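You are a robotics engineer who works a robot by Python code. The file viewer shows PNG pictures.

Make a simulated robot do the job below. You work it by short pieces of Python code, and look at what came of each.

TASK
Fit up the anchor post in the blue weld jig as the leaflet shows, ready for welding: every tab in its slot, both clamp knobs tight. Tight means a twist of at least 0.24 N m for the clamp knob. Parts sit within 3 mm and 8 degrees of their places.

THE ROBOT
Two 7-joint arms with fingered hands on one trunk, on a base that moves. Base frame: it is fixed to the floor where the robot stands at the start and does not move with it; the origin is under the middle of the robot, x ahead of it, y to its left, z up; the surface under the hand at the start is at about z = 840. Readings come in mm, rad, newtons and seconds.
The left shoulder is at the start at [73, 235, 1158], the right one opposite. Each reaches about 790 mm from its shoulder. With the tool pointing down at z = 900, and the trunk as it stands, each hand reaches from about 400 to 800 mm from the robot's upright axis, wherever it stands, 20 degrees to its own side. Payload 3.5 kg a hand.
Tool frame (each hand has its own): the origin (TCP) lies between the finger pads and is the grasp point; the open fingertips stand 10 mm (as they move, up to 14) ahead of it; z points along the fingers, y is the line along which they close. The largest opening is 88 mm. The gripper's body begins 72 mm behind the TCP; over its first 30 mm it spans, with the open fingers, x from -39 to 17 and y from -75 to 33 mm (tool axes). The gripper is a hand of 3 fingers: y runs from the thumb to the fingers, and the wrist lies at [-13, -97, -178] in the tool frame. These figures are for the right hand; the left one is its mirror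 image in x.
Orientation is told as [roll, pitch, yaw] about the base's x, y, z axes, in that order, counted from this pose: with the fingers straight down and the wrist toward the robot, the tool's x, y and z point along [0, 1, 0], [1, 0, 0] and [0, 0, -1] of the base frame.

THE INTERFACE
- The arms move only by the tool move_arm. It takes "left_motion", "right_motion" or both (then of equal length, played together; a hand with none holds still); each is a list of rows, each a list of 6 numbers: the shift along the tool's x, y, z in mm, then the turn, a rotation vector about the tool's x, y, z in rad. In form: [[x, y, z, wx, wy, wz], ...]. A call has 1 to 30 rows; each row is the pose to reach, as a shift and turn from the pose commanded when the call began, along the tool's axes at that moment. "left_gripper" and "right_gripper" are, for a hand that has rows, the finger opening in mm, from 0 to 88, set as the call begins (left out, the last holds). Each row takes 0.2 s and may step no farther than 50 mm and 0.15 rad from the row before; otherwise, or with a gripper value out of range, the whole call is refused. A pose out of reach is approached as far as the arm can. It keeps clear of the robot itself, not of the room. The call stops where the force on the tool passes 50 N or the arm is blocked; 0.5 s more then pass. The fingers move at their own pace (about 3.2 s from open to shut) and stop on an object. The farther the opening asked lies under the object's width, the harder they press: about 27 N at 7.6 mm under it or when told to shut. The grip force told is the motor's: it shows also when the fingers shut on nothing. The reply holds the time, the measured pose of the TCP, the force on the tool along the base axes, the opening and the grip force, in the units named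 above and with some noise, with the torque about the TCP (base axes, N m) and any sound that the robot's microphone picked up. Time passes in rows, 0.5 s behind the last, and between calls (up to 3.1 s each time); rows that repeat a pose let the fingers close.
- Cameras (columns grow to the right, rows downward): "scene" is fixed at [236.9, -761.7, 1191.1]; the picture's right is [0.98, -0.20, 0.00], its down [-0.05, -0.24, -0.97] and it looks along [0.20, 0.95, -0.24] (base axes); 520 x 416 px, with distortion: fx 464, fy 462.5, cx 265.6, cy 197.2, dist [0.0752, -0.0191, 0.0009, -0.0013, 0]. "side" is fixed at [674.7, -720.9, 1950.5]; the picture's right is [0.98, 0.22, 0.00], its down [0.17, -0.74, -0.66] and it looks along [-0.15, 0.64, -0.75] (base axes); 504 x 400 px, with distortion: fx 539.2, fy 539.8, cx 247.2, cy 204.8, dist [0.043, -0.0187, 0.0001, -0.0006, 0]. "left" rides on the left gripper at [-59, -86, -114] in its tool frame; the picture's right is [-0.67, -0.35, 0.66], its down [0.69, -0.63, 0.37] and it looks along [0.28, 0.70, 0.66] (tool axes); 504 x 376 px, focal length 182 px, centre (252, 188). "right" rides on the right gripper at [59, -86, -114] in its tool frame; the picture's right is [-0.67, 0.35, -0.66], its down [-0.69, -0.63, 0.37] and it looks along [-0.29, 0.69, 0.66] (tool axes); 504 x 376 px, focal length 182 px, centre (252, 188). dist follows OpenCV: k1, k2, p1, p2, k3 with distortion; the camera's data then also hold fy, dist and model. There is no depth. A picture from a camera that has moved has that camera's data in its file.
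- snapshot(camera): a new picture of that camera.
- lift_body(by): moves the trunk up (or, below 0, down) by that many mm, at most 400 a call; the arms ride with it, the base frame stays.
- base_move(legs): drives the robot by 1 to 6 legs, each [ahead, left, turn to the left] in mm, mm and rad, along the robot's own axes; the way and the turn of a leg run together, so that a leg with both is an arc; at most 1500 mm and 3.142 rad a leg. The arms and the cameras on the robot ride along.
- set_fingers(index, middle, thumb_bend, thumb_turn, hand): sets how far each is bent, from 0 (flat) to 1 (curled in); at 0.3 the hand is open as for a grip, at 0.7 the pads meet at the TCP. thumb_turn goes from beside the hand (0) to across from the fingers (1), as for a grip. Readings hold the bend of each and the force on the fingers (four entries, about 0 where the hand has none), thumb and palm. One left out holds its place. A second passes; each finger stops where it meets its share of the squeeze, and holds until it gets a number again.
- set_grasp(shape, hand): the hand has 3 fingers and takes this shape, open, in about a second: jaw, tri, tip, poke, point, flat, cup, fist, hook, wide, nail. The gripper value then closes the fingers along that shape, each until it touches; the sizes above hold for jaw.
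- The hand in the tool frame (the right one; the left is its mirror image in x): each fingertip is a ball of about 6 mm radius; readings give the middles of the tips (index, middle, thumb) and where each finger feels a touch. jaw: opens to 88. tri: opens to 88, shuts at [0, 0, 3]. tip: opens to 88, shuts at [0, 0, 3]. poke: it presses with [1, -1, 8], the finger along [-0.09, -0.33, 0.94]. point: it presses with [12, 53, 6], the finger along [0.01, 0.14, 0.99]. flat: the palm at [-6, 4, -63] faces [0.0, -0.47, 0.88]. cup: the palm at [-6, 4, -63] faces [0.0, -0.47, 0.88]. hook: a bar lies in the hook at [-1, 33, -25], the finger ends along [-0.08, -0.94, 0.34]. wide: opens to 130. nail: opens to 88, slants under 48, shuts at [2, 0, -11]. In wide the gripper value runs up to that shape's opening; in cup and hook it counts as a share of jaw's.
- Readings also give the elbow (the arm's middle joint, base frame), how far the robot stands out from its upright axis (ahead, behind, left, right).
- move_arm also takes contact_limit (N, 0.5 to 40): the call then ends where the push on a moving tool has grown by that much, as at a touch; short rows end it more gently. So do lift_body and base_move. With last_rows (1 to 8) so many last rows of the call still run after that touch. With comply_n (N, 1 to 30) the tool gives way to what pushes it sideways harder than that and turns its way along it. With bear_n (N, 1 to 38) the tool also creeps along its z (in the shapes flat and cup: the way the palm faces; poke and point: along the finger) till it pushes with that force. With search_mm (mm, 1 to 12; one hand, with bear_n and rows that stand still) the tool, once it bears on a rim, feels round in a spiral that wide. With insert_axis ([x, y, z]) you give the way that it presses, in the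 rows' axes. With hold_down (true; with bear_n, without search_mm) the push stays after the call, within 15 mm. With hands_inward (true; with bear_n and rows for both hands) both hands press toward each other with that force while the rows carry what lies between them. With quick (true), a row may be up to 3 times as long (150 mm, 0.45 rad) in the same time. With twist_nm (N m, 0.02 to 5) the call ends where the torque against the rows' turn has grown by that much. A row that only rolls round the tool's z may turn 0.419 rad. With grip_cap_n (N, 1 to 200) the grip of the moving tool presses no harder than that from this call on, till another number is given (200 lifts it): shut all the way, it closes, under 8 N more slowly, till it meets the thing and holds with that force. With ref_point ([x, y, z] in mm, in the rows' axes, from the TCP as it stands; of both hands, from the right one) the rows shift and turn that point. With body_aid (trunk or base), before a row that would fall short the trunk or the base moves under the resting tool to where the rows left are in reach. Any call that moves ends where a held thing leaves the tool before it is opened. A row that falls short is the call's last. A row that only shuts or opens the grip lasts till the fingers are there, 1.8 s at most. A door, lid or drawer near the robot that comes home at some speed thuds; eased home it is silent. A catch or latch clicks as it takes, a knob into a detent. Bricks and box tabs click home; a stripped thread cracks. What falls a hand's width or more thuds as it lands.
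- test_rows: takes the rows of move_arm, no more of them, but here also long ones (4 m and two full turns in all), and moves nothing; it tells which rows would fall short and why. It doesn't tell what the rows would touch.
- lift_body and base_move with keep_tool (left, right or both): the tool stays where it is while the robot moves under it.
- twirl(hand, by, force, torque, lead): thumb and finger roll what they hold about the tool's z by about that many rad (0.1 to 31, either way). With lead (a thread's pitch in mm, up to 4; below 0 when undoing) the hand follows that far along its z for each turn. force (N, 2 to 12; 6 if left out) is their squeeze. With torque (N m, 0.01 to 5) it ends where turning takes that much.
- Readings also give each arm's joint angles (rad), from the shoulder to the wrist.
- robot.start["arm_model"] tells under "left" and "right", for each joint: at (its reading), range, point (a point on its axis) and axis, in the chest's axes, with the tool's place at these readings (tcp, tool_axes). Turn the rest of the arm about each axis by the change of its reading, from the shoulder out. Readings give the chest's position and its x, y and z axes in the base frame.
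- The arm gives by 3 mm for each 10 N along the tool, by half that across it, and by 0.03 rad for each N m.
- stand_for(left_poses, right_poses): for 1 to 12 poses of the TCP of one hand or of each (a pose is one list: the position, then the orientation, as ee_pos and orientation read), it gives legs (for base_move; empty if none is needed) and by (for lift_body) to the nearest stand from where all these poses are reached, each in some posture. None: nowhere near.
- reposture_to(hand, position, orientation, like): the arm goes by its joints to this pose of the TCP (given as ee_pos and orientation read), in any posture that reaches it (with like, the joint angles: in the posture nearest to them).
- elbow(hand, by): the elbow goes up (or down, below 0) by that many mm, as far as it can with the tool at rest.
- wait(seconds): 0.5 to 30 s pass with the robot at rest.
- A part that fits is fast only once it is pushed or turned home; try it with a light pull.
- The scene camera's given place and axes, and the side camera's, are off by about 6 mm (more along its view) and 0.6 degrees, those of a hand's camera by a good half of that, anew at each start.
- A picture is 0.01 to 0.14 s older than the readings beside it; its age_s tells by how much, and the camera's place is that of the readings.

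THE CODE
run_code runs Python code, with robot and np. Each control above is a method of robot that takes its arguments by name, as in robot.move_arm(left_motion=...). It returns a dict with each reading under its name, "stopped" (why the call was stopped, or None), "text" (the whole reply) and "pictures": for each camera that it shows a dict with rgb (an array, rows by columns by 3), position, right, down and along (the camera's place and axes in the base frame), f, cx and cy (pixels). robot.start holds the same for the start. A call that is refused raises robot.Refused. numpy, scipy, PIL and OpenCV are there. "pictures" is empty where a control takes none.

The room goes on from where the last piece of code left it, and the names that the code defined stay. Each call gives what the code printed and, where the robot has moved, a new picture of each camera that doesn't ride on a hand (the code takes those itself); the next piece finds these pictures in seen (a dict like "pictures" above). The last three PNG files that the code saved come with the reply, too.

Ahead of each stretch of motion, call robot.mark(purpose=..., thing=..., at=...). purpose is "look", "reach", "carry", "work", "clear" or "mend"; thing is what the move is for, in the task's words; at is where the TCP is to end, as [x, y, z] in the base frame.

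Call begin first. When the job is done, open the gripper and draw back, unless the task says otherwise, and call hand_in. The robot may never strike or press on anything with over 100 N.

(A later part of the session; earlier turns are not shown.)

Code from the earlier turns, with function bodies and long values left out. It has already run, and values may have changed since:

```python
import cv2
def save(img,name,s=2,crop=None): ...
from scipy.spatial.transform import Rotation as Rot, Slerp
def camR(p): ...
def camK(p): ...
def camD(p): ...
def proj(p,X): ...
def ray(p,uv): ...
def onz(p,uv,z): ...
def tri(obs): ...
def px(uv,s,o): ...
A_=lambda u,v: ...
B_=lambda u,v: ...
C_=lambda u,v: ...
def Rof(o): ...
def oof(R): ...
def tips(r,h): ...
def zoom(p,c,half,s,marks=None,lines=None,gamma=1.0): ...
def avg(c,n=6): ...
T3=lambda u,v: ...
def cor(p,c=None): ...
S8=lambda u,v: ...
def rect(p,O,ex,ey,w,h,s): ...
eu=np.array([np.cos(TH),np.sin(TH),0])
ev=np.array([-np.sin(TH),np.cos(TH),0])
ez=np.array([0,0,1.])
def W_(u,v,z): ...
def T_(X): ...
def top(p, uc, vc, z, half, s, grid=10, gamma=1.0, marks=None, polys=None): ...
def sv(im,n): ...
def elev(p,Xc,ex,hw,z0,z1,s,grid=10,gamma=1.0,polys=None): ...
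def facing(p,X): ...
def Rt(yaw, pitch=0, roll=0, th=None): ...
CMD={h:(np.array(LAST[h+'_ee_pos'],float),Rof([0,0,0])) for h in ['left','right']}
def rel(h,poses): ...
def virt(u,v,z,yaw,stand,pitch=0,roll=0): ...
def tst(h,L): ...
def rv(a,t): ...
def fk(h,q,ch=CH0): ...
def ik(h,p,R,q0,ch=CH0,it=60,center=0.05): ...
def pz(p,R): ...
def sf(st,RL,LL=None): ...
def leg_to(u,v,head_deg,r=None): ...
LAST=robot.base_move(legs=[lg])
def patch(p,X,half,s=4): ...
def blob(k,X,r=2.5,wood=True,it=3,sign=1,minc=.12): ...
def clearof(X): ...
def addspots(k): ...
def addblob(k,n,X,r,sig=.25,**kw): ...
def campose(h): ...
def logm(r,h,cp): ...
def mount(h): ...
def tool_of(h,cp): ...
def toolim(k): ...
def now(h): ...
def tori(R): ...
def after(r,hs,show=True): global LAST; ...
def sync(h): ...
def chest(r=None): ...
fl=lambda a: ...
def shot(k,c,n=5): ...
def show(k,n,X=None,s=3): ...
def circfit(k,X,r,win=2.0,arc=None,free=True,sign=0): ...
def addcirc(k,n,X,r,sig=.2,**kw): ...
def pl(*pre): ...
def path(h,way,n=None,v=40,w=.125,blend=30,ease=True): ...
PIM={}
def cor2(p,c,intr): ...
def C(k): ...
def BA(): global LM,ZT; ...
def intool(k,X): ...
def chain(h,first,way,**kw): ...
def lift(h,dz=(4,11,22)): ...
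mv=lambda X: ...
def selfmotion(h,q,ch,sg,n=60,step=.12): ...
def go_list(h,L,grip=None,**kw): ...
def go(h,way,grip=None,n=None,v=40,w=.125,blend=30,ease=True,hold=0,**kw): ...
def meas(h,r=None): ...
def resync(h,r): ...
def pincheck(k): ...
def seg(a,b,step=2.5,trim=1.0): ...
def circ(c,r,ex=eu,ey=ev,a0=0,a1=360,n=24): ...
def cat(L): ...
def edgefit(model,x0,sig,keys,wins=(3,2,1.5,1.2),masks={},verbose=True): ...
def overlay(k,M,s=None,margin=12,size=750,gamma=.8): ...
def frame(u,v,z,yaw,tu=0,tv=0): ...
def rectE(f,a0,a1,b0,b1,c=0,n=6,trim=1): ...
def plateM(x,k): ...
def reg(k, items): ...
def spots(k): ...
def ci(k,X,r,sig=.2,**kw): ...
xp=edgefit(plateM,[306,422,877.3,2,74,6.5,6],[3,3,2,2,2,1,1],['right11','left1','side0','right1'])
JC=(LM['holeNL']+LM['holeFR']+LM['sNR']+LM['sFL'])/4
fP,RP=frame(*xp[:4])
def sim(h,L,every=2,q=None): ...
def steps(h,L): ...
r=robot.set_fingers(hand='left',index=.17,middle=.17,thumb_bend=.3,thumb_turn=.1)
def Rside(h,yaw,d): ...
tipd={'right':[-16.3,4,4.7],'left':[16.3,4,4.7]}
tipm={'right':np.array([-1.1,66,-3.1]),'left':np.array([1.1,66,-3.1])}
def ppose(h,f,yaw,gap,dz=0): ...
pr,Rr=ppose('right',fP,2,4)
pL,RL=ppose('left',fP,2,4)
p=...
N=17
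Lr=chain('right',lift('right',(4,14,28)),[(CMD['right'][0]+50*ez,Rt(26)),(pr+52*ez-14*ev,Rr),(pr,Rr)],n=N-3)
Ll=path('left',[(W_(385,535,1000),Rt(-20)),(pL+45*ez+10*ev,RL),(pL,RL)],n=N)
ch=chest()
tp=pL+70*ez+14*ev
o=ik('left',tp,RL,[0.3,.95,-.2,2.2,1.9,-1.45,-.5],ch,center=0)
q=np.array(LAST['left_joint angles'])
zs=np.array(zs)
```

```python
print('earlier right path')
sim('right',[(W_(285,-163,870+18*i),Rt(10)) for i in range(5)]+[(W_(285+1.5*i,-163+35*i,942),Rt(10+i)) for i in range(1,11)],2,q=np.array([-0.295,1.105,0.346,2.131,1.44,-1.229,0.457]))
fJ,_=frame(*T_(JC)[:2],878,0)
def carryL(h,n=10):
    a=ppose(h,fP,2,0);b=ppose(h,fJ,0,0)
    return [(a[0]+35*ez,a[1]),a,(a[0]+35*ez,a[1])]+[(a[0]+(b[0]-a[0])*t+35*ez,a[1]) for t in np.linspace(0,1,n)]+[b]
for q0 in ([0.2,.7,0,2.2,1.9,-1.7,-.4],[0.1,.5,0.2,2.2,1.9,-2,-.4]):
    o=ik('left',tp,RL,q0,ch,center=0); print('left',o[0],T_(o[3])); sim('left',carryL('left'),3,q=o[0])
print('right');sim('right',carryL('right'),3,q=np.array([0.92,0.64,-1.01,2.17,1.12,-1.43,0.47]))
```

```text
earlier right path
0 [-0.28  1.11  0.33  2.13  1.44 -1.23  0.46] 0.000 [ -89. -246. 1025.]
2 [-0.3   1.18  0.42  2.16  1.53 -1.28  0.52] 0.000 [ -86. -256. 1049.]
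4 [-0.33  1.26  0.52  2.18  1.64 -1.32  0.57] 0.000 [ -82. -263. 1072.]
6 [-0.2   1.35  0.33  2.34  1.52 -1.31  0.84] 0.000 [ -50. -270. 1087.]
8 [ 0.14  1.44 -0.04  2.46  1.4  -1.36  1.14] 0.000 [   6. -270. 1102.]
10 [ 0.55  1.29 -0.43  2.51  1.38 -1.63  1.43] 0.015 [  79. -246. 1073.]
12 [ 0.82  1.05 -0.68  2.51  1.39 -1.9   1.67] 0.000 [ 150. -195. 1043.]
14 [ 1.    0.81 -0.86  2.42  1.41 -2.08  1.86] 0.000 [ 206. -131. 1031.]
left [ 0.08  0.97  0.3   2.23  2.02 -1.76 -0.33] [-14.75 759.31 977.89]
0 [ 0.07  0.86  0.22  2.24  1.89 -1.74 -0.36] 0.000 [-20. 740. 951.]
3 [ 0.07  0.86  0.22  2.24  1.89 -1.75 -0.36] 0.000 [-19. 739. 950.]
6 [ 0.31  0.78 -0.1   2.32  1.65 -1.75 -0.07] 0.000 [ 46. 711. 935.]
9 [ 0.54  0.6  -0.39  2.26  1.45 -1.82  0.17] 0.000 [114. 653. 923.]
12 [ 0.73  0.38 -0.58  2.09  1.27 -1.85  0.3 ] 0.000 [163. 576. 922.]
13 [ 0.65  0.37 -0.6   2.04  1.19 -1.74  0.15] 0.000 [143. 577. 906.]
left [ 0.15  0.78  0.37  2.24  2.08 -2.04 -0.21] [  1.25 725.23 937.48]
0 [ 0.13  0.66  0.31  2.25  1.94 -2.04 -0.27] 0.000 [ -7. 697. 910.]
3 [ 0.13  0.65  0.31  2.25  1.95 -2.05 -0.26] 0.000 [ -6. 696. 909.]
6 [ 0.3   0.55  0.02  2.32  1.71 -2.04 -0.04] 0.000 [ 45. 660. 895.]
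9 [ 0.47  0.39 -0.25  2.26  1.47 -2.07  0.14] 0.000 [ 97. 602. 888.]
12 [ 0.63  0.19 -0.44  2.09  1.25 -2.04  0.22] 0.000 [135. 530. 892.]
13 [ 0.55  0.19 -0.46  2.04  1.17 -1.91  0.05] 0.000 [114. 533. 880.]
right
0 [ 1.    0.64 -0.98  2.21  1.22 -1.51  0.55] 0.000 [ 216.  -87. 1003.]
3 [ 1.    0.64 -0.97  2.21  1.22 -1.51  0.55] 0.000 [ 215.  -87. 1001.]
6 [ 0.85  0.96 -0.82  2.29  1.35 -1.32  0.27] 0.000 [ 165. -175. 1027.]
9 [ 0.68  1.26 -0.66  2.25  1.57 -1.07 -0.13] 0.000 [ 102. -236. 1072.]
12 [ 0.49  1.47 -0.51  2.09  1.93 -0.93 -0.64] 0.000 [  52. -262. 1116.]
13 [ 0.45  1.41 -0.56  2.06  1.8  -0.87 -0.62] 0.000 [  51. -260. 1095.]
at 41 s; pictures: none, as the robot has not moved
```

```python
o=ik('left',tp,RL,[0.2,.78,0,2.2,1.9,-1.65,-.4],ch,center=0); print(o[0],T_(o[3]))
robot.mark(purpose='reach',thing='base plate',at=fl(pL))
r=robot.reposture_to(hand='left',position=fl(tp),orientation=fl(oof(RL)),like=fl(o[0])); CMD['left']=(tp,RL); after(r,['left','right']); print(r['left_bend'],r['right_bend'])
shot('left14','left'); show('left14','a.png',plateM(xp,'')[0])
```

```text
[ 0.07  1.01  0.29  2.23  2.02 -1.69 -0.35] [-17.68 766.26 988.55]
t 42.9 stopped: None
left uvz [286.01 584.43 935.41] cmd [285.57 586.55 935.6 ] rpy [ 16.12  -0.24 -74.62] F [0.66 0.11 0.2 ] T [-0.02  0.03 -0.01]
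   open 119.7 grip 0.1 ff [0.1, 0.0, 0.0, 0.1, 0.0, 0.0] tips [[-7.0, 64.0, -5.5], [9.3, 68.0, -0.8], [-87.9, -28.8, -57.2]] q [0.035, 1.059, 0.281, 2.244, 2.007, -1.616, -0.375] elb [ -24.  771. 1004.]
right uvz [297.36 192.1  870.05] cmd [297.74 191.25 870.96] rpy [-0.03 -0.15 21.86] F [-1.15  0.35  0.5 ] T [0.02 0.02 0.01]
   open 108.8 grip 0.2 ff [0.0, 0.1, 0.0, 0.0, 0.0, 0.1] tips [[7.3, 65.0, -6.1], [-9.1, 68.3, -0.7], [57.2, -48.6, -16.3]] q [0.826, 0.778, -0.96, 2.361, 1.066, -1.874, 1.669] elb [ 171. -137.  986.]
[0.17, 0.17, 0.29, 0.11] [0.16, 0.17, 0.27, 0.52]
at 43 s; pictures: scene, side, a.png
```

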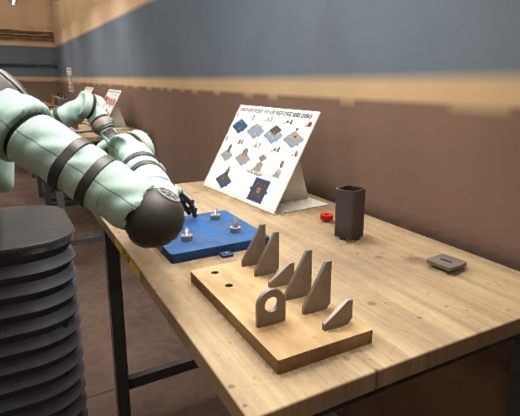

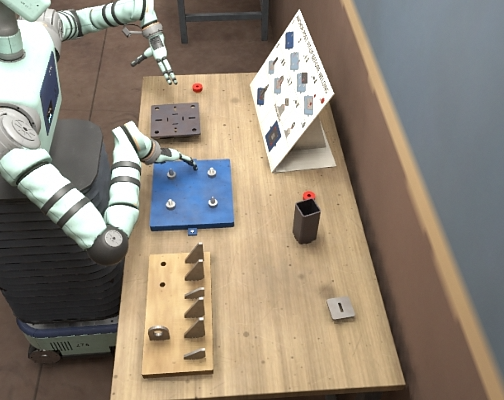

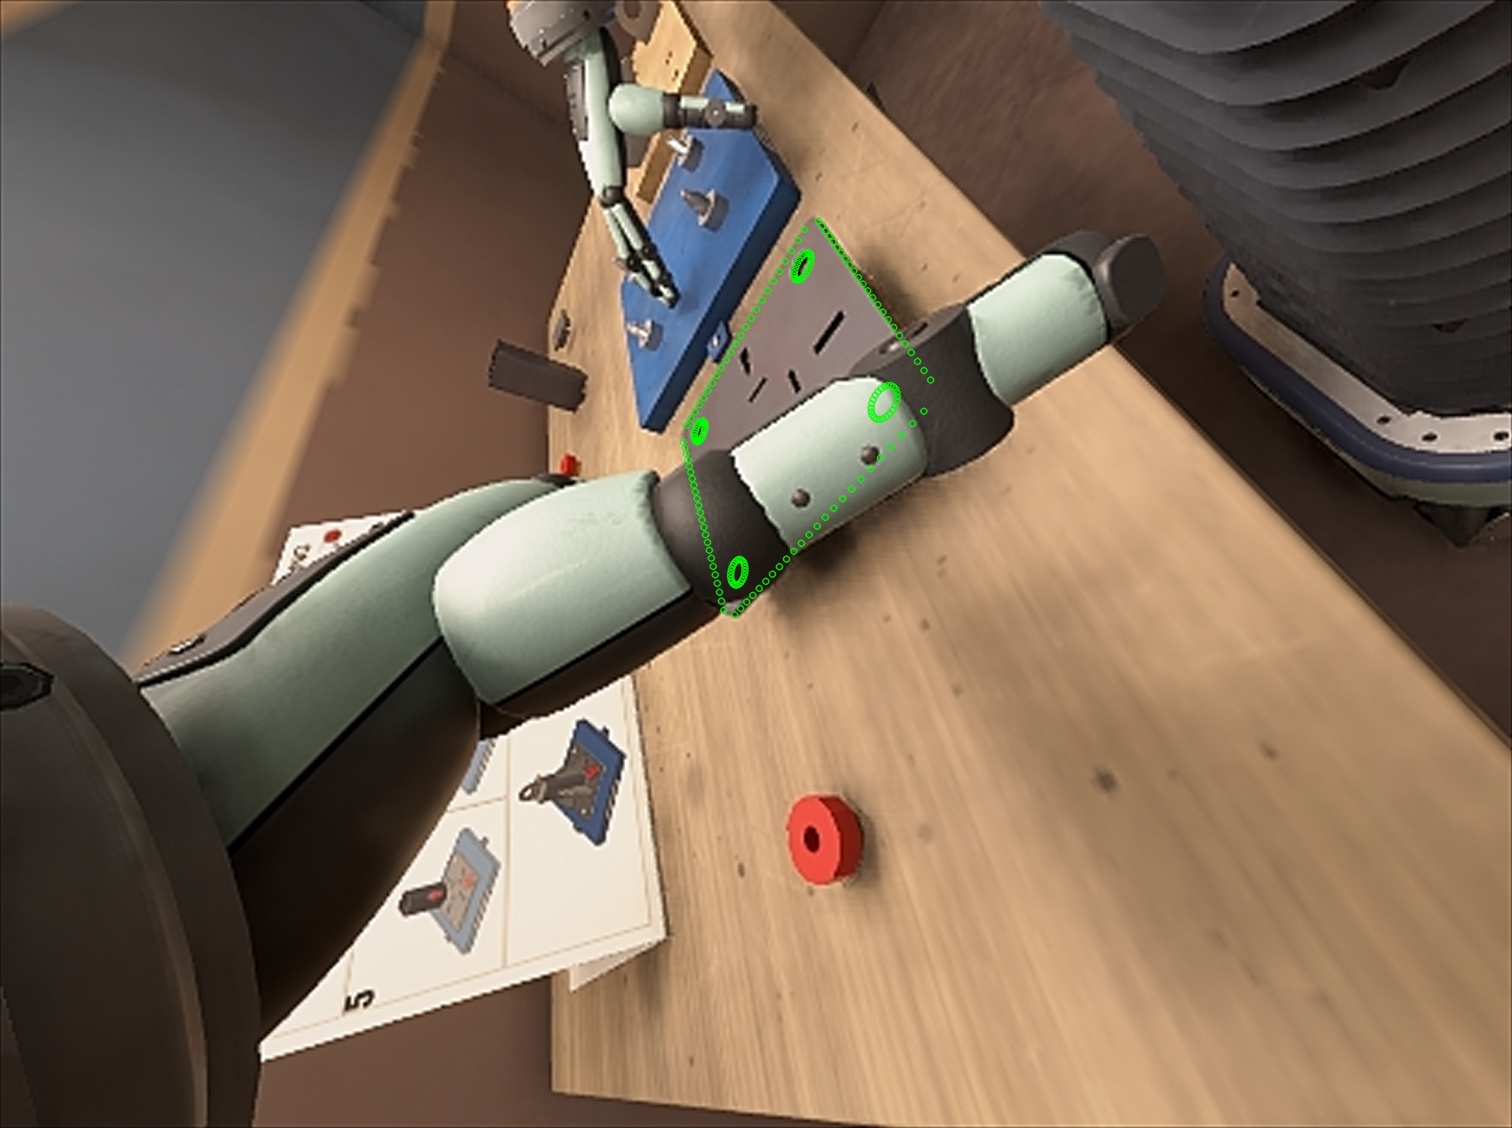

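```python
def go2(Ll,Lr,**kw):
    a={'left_motion':rel('left',Ll),'right_motion':rel('right',Lr)}
    t=robot.test_rows(**a)['text']
    if not t.startswith('every row'): print(t); raise RuntimeError('out of reach')
    r=robot.move_arm(**a,**kw); CMD['left']=Ll[-1]; CMD['right']=Lr[-1]
    short='out of reach' in r['text']
    if r['stopped'] or short or 'bear_n' in kw:
        for h in CMD: resync(h,r)
    after(r,['left','right'])
    if short: raise RuntimeError('fell short')
    return r
N=15
Lr=chain('right',lift('right',(5,16,30)),[(CMD['right'][0]+50*ez,Rt(26)),(pr+48*ez-14*ev,Rr),(pr,Rr)],n=N-3)
Ll=path('left',[(pL,RL)],n=N)
print(steps('right',Lr))
robot.mark(purpose='reach',thing='base plate',at=fl(pr))
r=go2(Ll,Lr,grip_cap_n=200)
def inplate(X,f=fP,R=RP): return (np.array(X)-f(0,0,0))@R
for h in CMD:
    p,R=meas(h); print(h,inplate(p+np.array(r[h+'_fingertips'])@R.T),inplate(CMD[h][0]+np.array(r[h+'_fingertips'])@CMD[h][1].T)[:2])
shot('left15','left'); shot('right15','right'); shot('side15','side'); shot('scene15','scene')
show('right15','a.png',plateM(xp,'')[0][::3]);
sv(top(C('side15'),306,423,872,(95,140),5),'b.png')
```

```text
(np.float64(23.79997467119634), 0.11882425979139663)
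t 46.4 stopped: None
  > left joints allow a turn about the tool's z of: [3.84, -1.222]
  > right joints allow a turn about the tool's z of: [1.745, -4.712]
left uvz [285.54 571.28 865.51] cmd [285.57 572.55 865.6 ] rpy [ 16.17  -0.09 -74.46] F [-0.86  0.26  0.2 ] T [-0.01  0.    0.  ]
   open 119.7 grip 0.2 ff [0.0, 0.1, 0.0, 0.0, 0.1, 0.1] tips [[-7.0, 64.0, -5.5], [9.3, 68.0, -0.8], [-87.9, -28.8, -57.2]] q [-0.002, 0.883, 0.15, 2.204, 1.789, -1.574, -0.496] elb [-38. 746. 956.]
right uvz [297.7  275.55 866.97] cmd [295.95 273.34 865.6 ] rpy [-15.88   0.07  78.69] F [-0.41  0.02  0.3 ] T [0.02 0.04 0.  ]
   open 119.1 grip 0.0 ff [0.0, 0.0, 0.1, 0.0, 0.0, 0.1] tips [[7.0, 63.9, -5.5], [-10.2, 69.0, -0.7], [88.0, -30.4, -56.5]] q [0.922, 0.639, -1.012, 2.18, 1.124, -1.436, 0.482] elb [202. -93. 985.]
left [[  -8.49   85.04   -7.46]
 [   8.94   85.12   -7.44]
 [-119.7   153.81   19.61]] [[-8.68 85.5  -6.94]
 [ 8.75 85.51 -6.94]]
right [[  -7.14  -84.23   -5.97]
 [  11.41  -83.37   -5.9 ]
 [-118.19 -154.85   21.13]] [[ -8.7  -85.61  -6.94]
 [  9.85 -84.74  -6.78]]
at 46 s; pictures: scene, side, a.png, b.png
```

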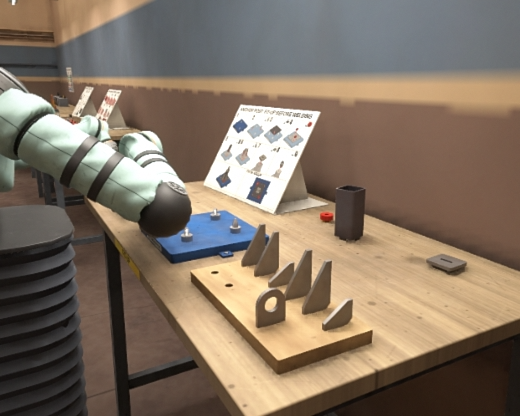

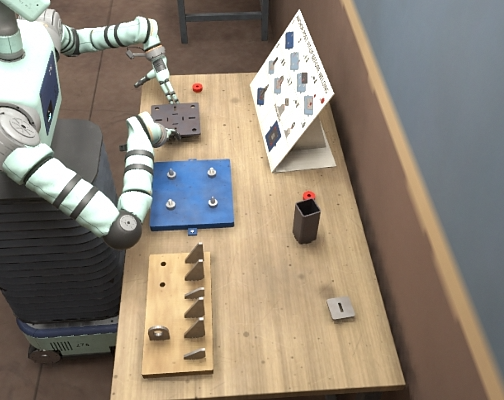

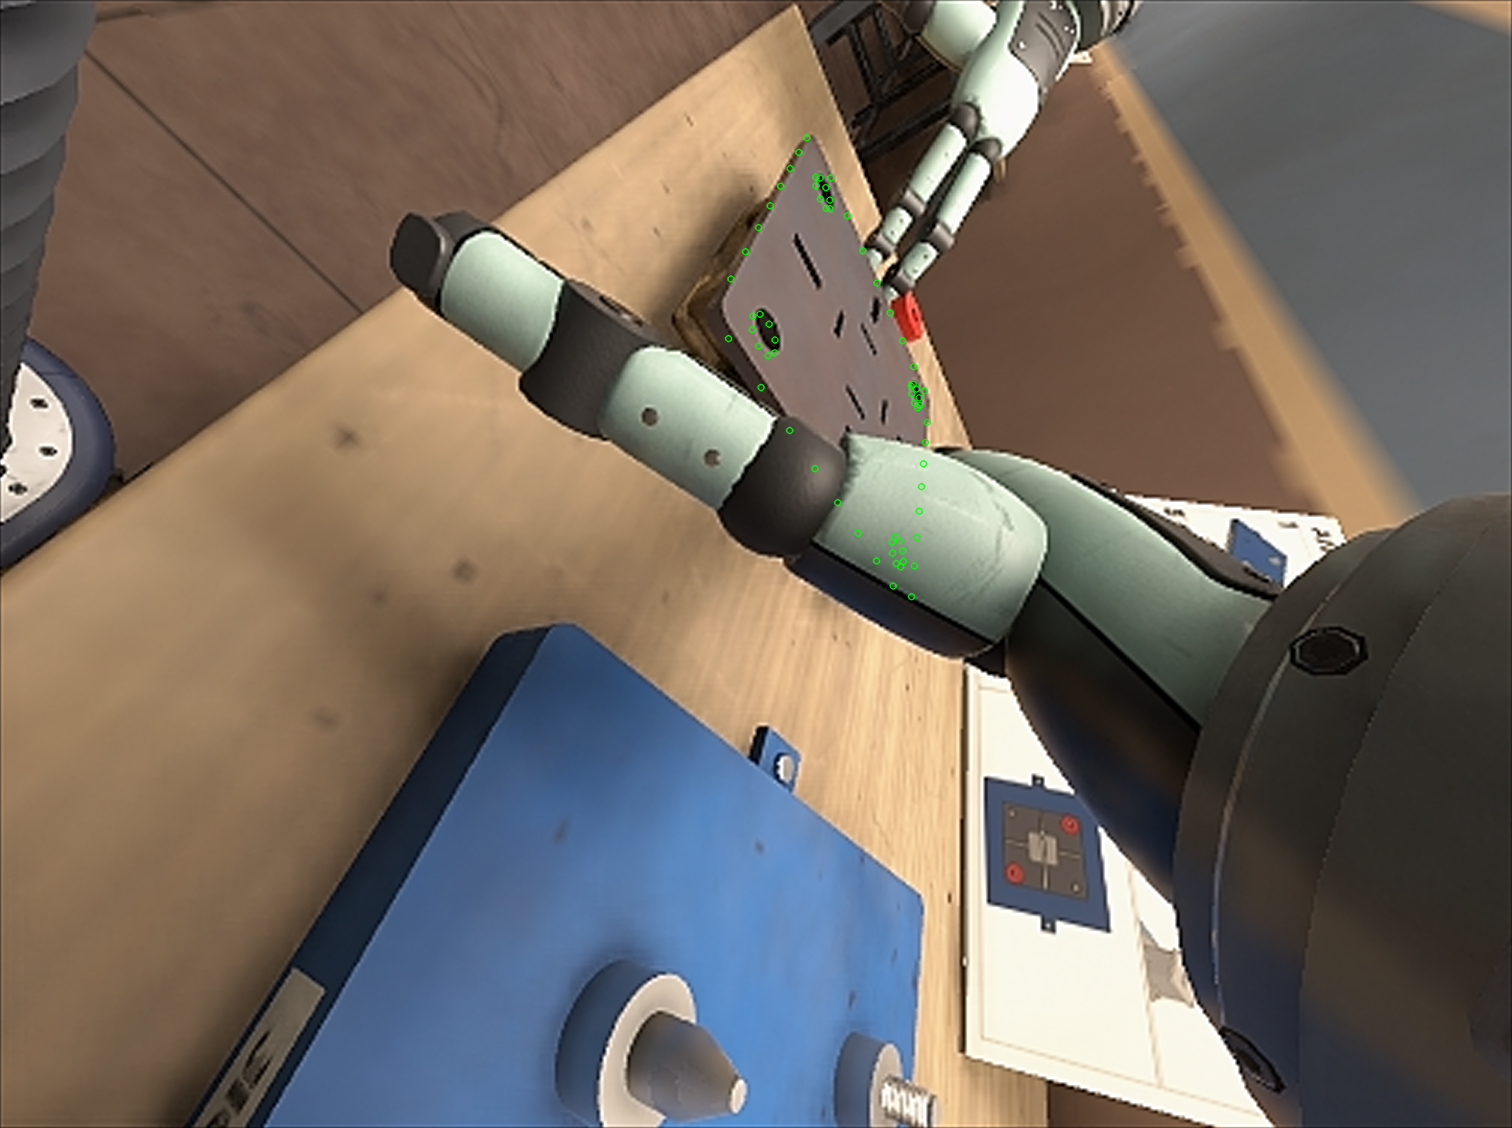

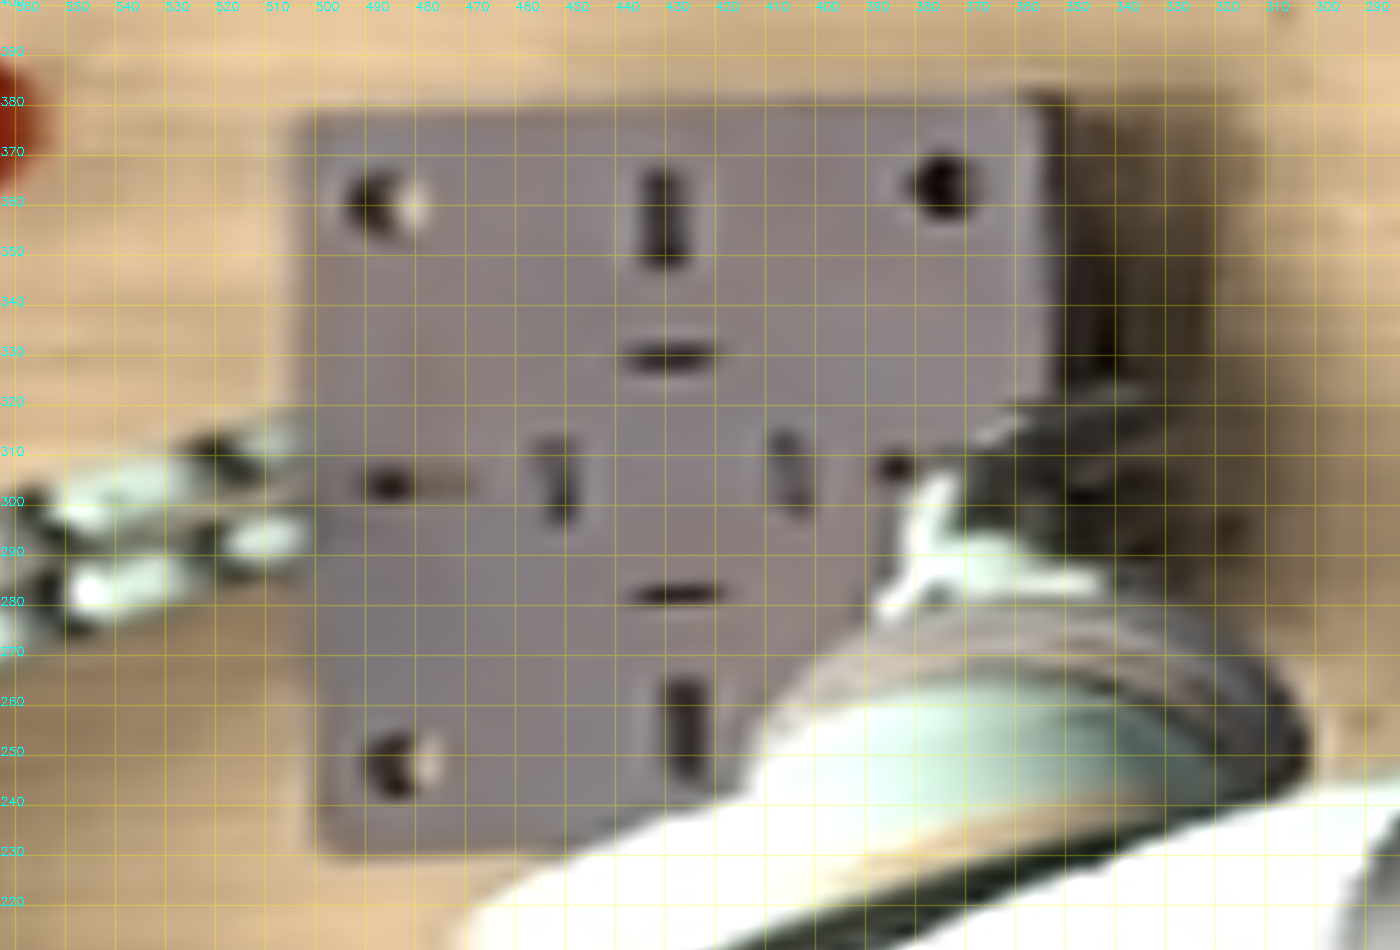

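```python
def sh(h,d,n=1): return [(CMD[h][0]+W_(*d),CMD[h][1])]*n
r=go2(sh('left',(0,-2.5,0),6),sh('right',(-.8,2,-.9),6),bear_n=18,hands_inward=True)
for h in CMD:
    p,R=meas(h); print(h,inplate(p+np.array(r[h+'_fingertips'])@R.T)[:2], r.get(h+'_touch'))
shot('left16','left'); shot('right16','right')
sv(np.hstack([overlay(k,plateM(xp,k)) for k in ['right16','left16']]),'b.png')
```

```text
t 48.1 stopped: None
  > left_mean force: [-5.52, 13.47, 0.43]
  > left_touch: [[-11.5, 64.2, -8.7], [7.7, 69.1, -6.0], -]
  > right_mean force: [3.18, -12.14, 1.29]
  > right_touch: [[8.7, 65.4, -7.1], [-6.2, 67.8, -8.2], -]
  > left joints allow a turn about the tool's z of: [3.84, -1.222]
  > right joints allow a turn about the tool's z of: [1.571, -4.712]
left uvz [286.8  562.67 865.75] cmd [286.86 560.34 865.97] rpy [ 16.19  -0.14 -74.03] F [-1.26 21.19  0.8 ] T [-0.22 -0.04  0.28]
   open 118.2 grip 10.4 ff [4.9, 15.8, 0.0, 0.0, 0.0, 0.1] tips [[-7.2, 61.1, -2.7], [8.7, 64.8, 1.7], [-87.9, -28.8, -57.2]] q [0.012, 0.88, 0.127, 2.224, 1.754, -1.566, -0.457] elb [-37. 742. 953.]
right uvz [297.5  283.43 863.92] cmd [296.59 286.27 864.03] rpy [-16.13   0.04  78.2 ] F [ -0.09 -19.11   1.1 ] T [ 0.29 -0.06 -0.37]
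   open 117.2 grip 10.4 ff [3.8, 16.9, 0.0, 0.0, 0.0, 0.0] tips [[7.8, 61.2, -2.3], [-9.1, 62.9, 1.3], [88.0, -30.4, -56.5]] q [0.927, 0.609, -1.023, 2.164, 1.1, -1.449, 0.503] elb [201. -85. 980.]
left [[-7.13 79.55 -9.19]
 [ 9.77 79.98 -8.99]] [[-11.5, 64.2, -8.7], [7.7, 69.1, -6.0], None]
right [[ -7.66 -78.3  -11.58]
 [  9.48 -80.77 -10.35]] [[8.7, 65.4, -7.1], [-6.2, 67.8, -8.2], None]
at 48 s; pictures: scene, side, b.png
```

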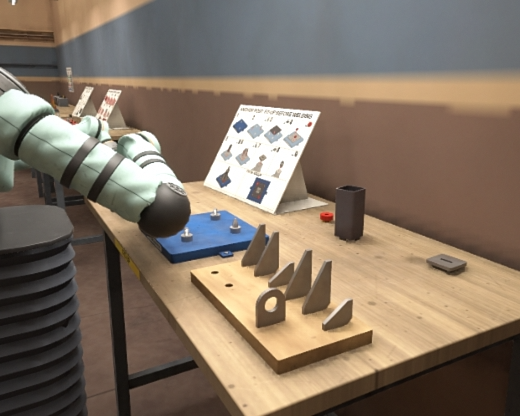

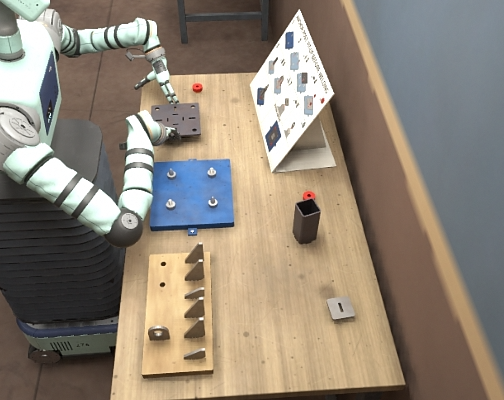

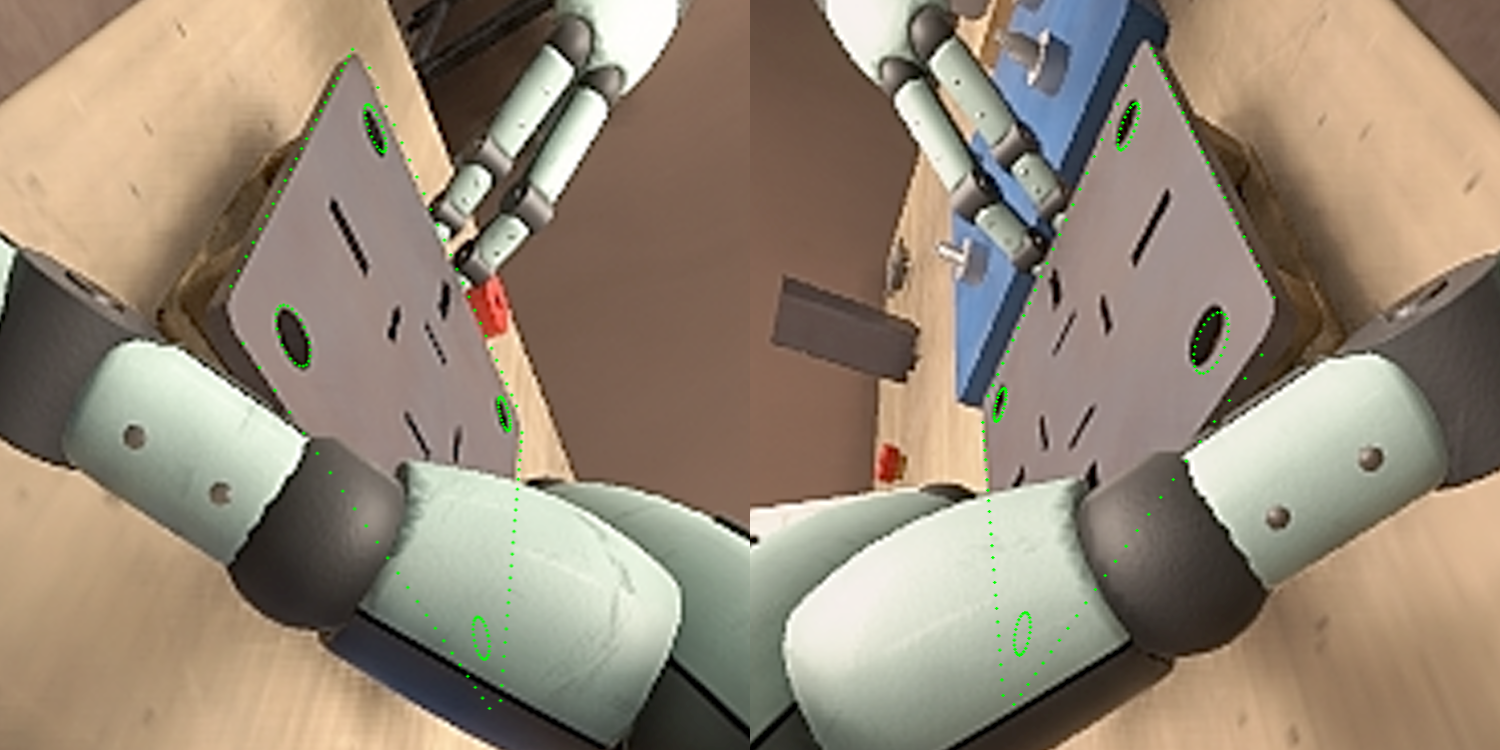

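```python
robot.mark(purpose='carry',thing='base plate',at=fl(ppose('right',fJ,0,-6)[0]))
def about(pose,c,rotv,d=np.zeros(3)):
    Q=Rot.from_rotvec(rotv).as_matrix(); return (c+Q@(pose[0]-c)+d,Q@pose[1])
LL={}
for h,s in (('right',1),('left',-1)):
    c=CMD[h][0]+CMD[h][1]@np.mean(LAST[h+'_fingertips'][:2],0)
    LL[h]=[about(CMD[h],c,s*np.radians(a)*ez,z*ez) for a,z in ((2,.5),(4,1.5),(4.5,4),(4.5,8),(4.5,12),(4.5,14))]
r=go2(LL['left'],LL['right'],bear_n=19,hands_inward=True)
shot('left17','left'); shot('right17','right');shot('side17','side')
def polymask(pts3):
    m=np.zeros((376,504),np.uint8); cv2.fillPoly(m,[(np.array(pts3)/3).astype(np.int32)],1); return cv2.dilate(m,np.ones((7,7),np.uint8))>0
MR=polymask([(390,210),(480,212),(660,330),(800,420),(950,445),(1080,470),(1300,580),(1512,490),(1512,1128),(1170,1128),(1170,900),(980,680),(780,570),(530,410),(390,280)])
ML=polymask([(1160,235),(1080,230),(870,340),(660,470),(480,480),(140,670),(0,600),(0,1128),(260,1128),(230,850),(480,740),(720,620),(1010,440),(1165,300)])
def plateM2(x,k):
    f,R=frame(*x[:6]);h=75
    L=rectE(f,-h,h,-h,h,0,20,8)+[circ(f(a,b),6.65,R[:,0],R[:,1],n=16) for a in(-56,56) for b in(-56,56)]
    for s in(-1,1): L+=rectE(f,s*51-10.3,s*51+10.3,-3.3,3.3,0,(5,2))+rectE(f,-3.3,3.3,s*51-10.3,s*51+10.3,0,(2,5))
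    return cat(L)
x17=edgefit(plateM2,[306,422.5,885,2,0,0],[3,3,5,2,3,3],['right17','left17','side17'],wins=(6,4,3,2,1.5),masks={'right17':MR,'left17':ML})
sv(np.hstack([overlay(k,plateM2(x17,k)) for k in ['right17','left17']]),'b.png')
f17,R17=frame(*x17)
for h in CMD:
    p,R=meas(h); print(h,inplate(p+np.array(r[h+'_fingertips'])@R.T,f17,R17)[:2])
```

```text
t 49.8 stopped: None
  > left_touch: [[-7.0, 65.9, -3.3], [10.8, 67.9, -4.5], -]
  > right_touch: [[7.2, 64.0, -3.8], [-12.4, 67.4, -4.4], -]
  > left joints allow a turn about the tool's z of: [3.84, -1.047]
  > right joints allow a turn about the tool's z of: [1.745, -4.538]
left uvz [292.19 562.61 876.6 ] cmd [292.21 560.84 878.63] rpy [ 16.2    0.53 -78.74] F [-0.4  17.17 -4.9 ] T [0.23 0.14 0.2 ]
   open 119.1 grip 8.1 ff [5.2, 11.4, 0.1, 0.0, 0.1, 0.0] tips [[-4.8, 60.2, -2.8], [12.1, 62.9, 1.3], [-87.9, -28.8, -57.2]] q [0.059, 0.934, 0.115, 2.199, 1.848, -1.59, -0.501] elb [-19. 751. 966.]
right uvz [301.85 283.59 876.46] cmd [301.11 285.8  877.86] rpy [-15.96   1.02  82.63] F [  1.28 -15.66  -5.7 ] T [-0.21  0.04 -0.26]
   open 118.6 grip 9.3 ff [4.0, 13.4, 0.1, 0.0, 0.1, 0.0] tips [[3.7, 58.4, -1.7], [-14.2, 61.1, 0.1], [88.0, -30.4, -56.5]] q [0.983, 0.632, -1.014, 2.15, 1.203, -1.426, 0.419] elb [214. -87. 998.]
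fit [309.2  421.69 884.76   3.2    0.99  -6.51] sd [0.07 0.15 0.06 0.07 0.06 0.07] n [102, 115, 144] med px 0.3
left [[-6.55 82.09 -7.09]
 [11.01 81.85 -8.33]]
right [[ -9.57 -79.59  -7.18]
 [  8.59 -80.1   -6.11]]
at 50 s; pictures: scene, side, b.png
```

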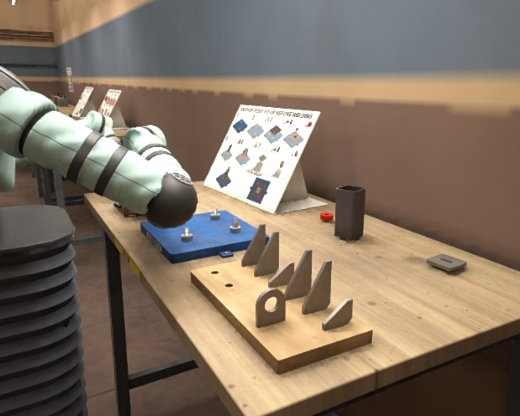

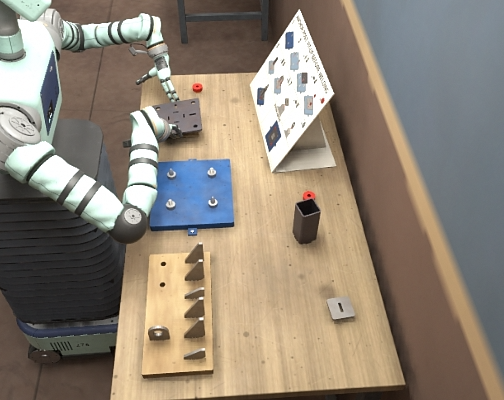

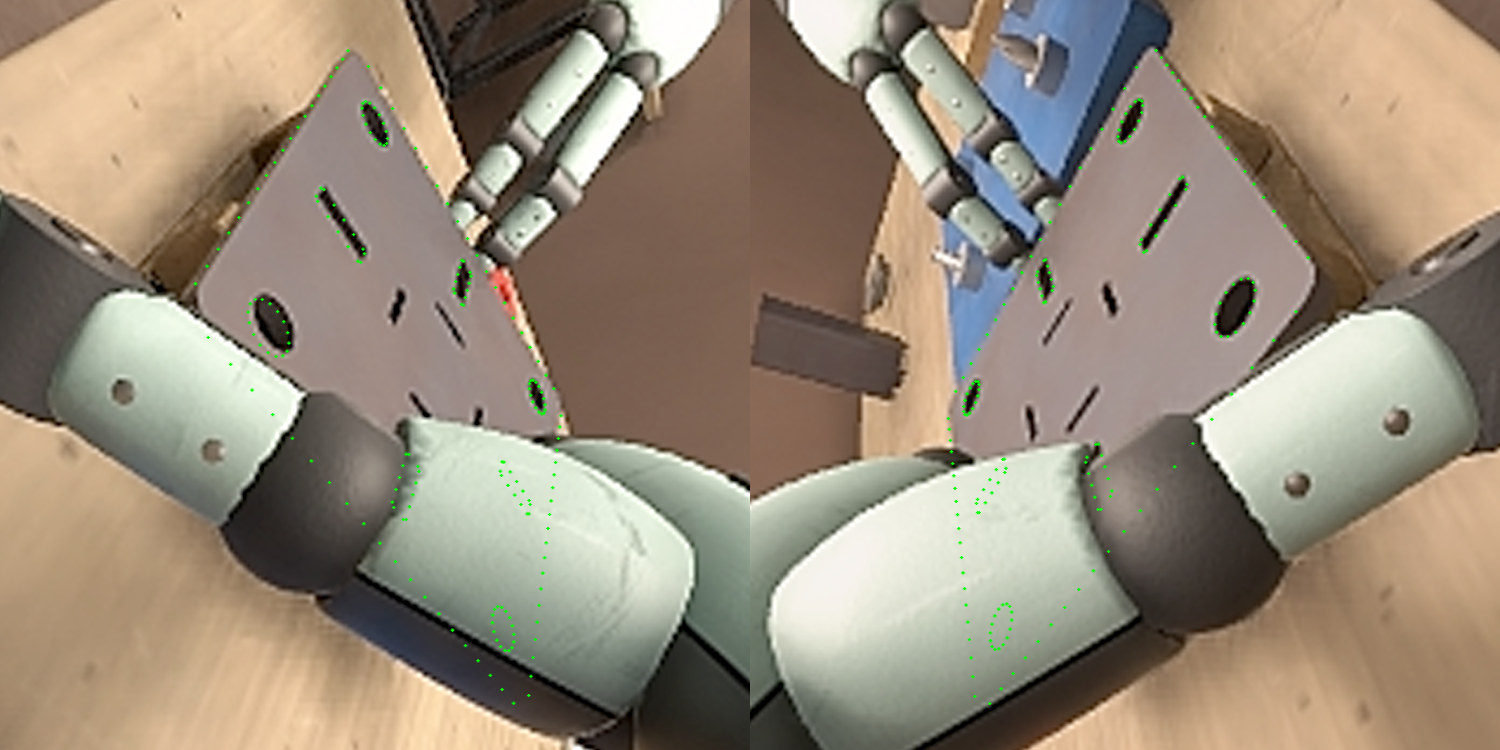

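```python
r=robot.set_fingers(hand='right',index=.10)
r=robot.set_fingers(hand='left',index=.11); after(r,['left','right'])
def platefit(tag,x0,extra=('side',)):
    ks=[c+tag for c in ('right','left')+tuple(extra)]
    for k in ks: shot(k,k[:-len(tag)]); PIM.pop(k,None)
    x=edgefit(plateM2,x0,[3,3,5,2,3,3],ks,wins=(6,4,3,2,1.5),masks={'right'+tag:MR,'left'+tag:ML})
    sv(np.hstack([overlay(k,plateM2(x,k)) for k in ks[:2]]),'b.png')
    f,R_=frame(*x)
    for h in CMD:
        p,R=meas(h); print(h,inplate(p+np.array(LAST[h+'_fingertips'])@R.T,f,R_)[:2])
    return x
x18=platefit('18',x17)
```

```text
t 52.1 stopped: None
  > left_mean force: [0.18, 0.15, -0.11]
  > right_mean force: [-0.21, -0.03, -0.32]
left uvz [290.36 558.29 879.92] cmd [292.21 560.84 878.63] rpy [ 16.32  -0.19 -79.27] F [0.35 0.1  0.1 ] T [-0.04  0.02  0.04]
   open 122.0 grip 0.1 ff [0.0, 0.1, 0.0, 0.1, 0.0, 0.0] tips [[-7.8, 71.0, -9.8], [9.0, 68.8, -0.4], [-87.9, -28.8, -57.2]] q [0.065, 0.932, 0.112, 2.201, 1.857, -1.588, -0.503] elb [-19. 750. 964.]
right uvz [299.62 287.87 878.94] cmd [301.11 285.8  877.86] rpy [-15.86   0.14  83.18] F [ 0.1  -0.03 -0.3 ] T [-0.02 -0.02 -0.01]
   open 122.4 grip 0.2 ff [0.0, 0.0, 0.0, 0.0, 0.0, 0.0] tips [[7.7, 71.4, -10.5], [-8.6, 67.7, -1.0], [88.0, -30.4, -56.5]] q [0.983, 0.627, -1.011, 2.149, 1.204, -1.414, 0.408] elb [217. -84. 997.]
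fit [308.76 405.72 882.68   3.51   2.78  -7.84] sd [0.09 0.19 0.1  0.1  0.1  0.12] n [64, 93, 112] med px 0.51
left [[-9.47 82.55  1.93]
 [ 8.08 86.86 -5.06]]
right [[-13.12 -45.16   8.28]
 [  3.39 -52.31   1.52]]
at 52 s; pictures: scene, side, b.png
```

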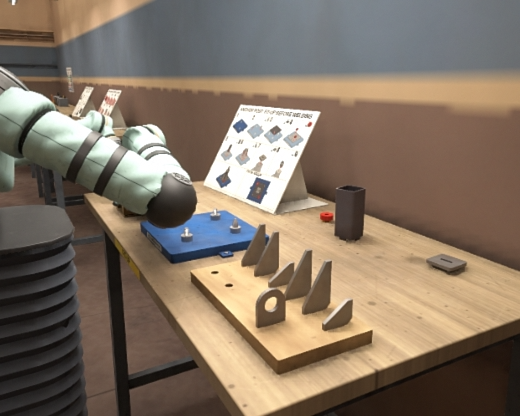

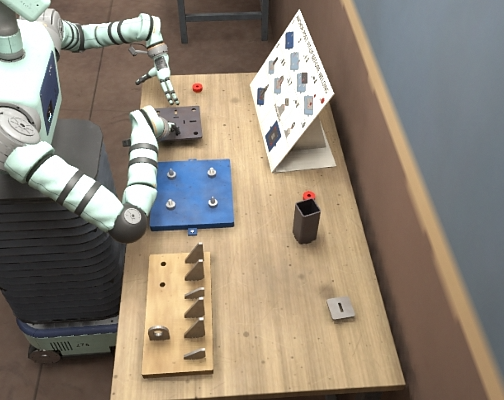

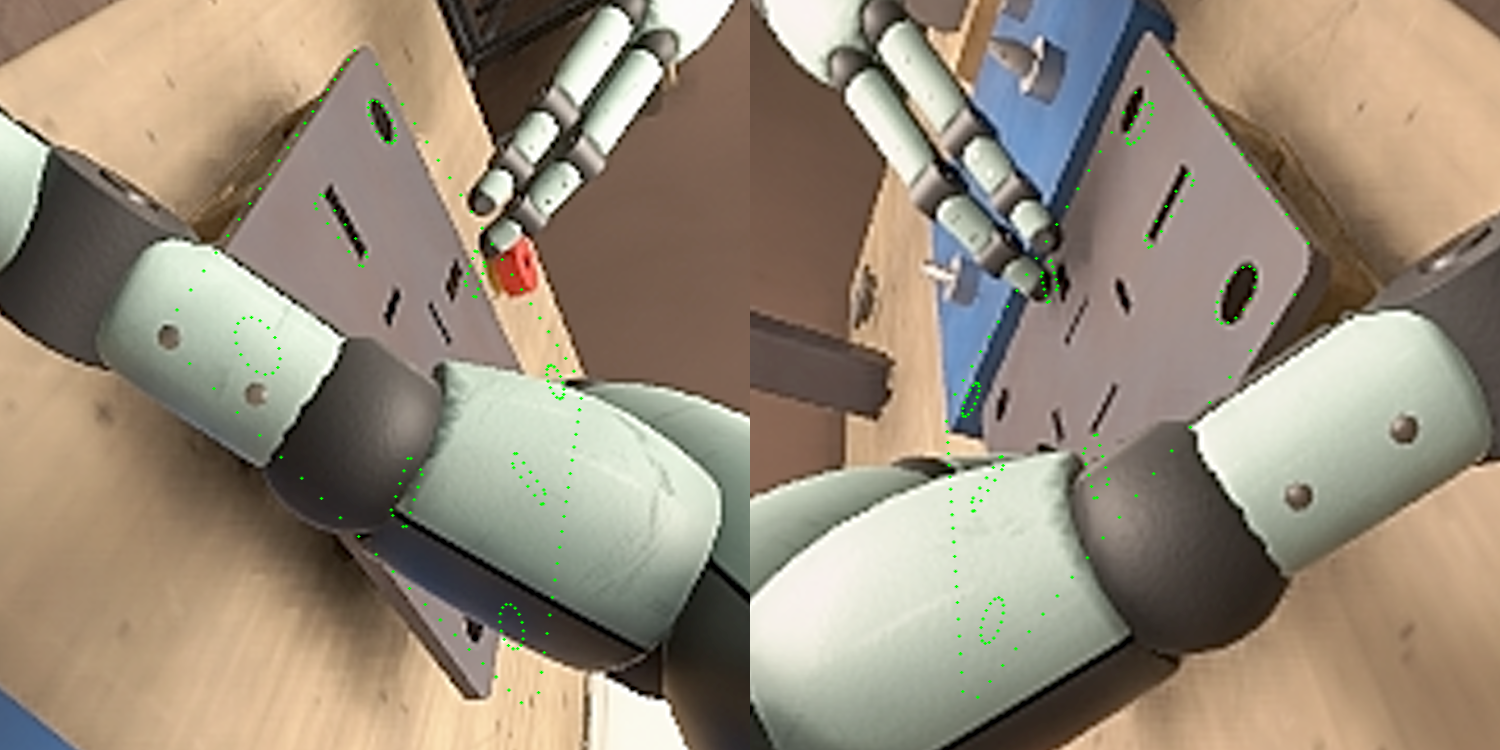

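```python
xq=edgefit(plateM2,[309,401,875.9,3.5,0,0],[4,6,.5,3,.3,.3],['right18','left18','side18'],wins=(6,5,4,3,2,1.5),masks={'right18':MR,'left18':ML})
sv(np.hstack([overlay(k,plateM2(xq,k),size=560) for k in ['right18','left18','side18']]),'b.png')
fQ,RQ=frame(*xq[:4])
def Rhook(yaw,tilt): return Rt(yaw,-tilt)
TT=np.array([0,-7,2.5])
def hpose(h,f,pyaw,gap,tilt=16,dz=0):
    s=1 if h=='right' else -1; R=Rhook(pyaw+(78 if s>0 else -104),tilt)
    return f(0,-s*(79.5+gap),-10.5+dz)-R@TT,R
for h in CMD:
    a=hpose(h,fQ,xq[3],0);b=hpose(h,fJ,0,0)
    s=1 if h=='right' else -1
    print(h,T_(a[0]),inplate(a[0]+np.array([[s*5.2,49.5,2],[-s*8.3,49.8,3]])@a[1].T,fQ,RQ))
    L=path(h,[a],n=4)+[(a[0]+(b[0]-a[0])*t+35*ez,a[1]) for t in np.linspace(0,1,10)]+[b]
    sim(h,L,3); print(robot.test_rows(**{h+'_motion':rel(h,L)})['text'])
```

```text
fit [307.79 405.5  876.74   2.68   0.08   0.06] sd [0.08 0.15 0.06 0.08 0.06 0.08] n [81, 113, 160] med px 0.3
left [302.89 478.99 870.57] [[-18.15  28.19   5.55]
 [ -5.19  24.38   4.68]]
0 [ 0.15  0.94  0.04  2.12  1.97 -1.62 -0.54] 0.000 [  2. 750. 967.]
3 [ 0.45  0.88 -0.25  1.8   2.39 -1.8  -0.66] 0.000 [ 82. 725. 967.]
6 [ 0.6   0.82 -0.34  1.86  2.32 -1.73 -0.49] 0.000 [121. 703. 970.]
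9 [ 0.75  0.62 -0.48  1.8   2.12 -1.66 -0.39] 0.000 [167. 644. 958.]
12 [ 0.89  0.41 -0.58  1.64  1.96 -1.59 -0.35] 0.000 [202. 573. 959.]
14 [ 0.9   0.3  -0.61  1.47  1.91 -1.57 -0.48] 0.000 [202. 540. 950.]
every row is in reach
left fingertips at the last pose, as now bent (base frame): [[272.0, 235.0, 903.0], [289.0, 235.0, 894.0], [187.0, 341.0, 920.0]]
right [312.49 332.04 870.57] [[  6.18 -25.43   5.55]
 [ 19.5  -27.68   4.68]]
0 [ 0.97  0.62 -0.99  2.1   1.22 -1.34  0.35] 0.000 [210. -82. 991.]
3 [ 0.88  0.55 -0.91  1.91  1.37 -1.04  0.1 ] 0.000 [195. -72. 965.]
6 [ 0.88  0.74 -0.82  2.02  1.57 -1.06  0.04] 0.000 [ 188. -124.  995.]
9 [ 0.76  0.97 -0.69  2.01  1.87 -1.05 -0.27] 0.000 [ 147. -183. 1017.]
12 [ 0.63  1.12 -0.54  1.9   2.18 -1.14 -0.57] 0.000 [ 109. -219. 1038.]
14 [ 0.54  1.12 -0.51  1.83  2.19 -1.12 -0.69] 0.000 [  90. -223. 1026.]
every row is in reach
right fingertips at the last pose, as now bent (base frame): [[309.0, 229.0, 902.0], [326.0, 229.0, 891.0], [240.0, 111.0, 916.0]]
at 52 s; pictures: scene, side, b.png
```

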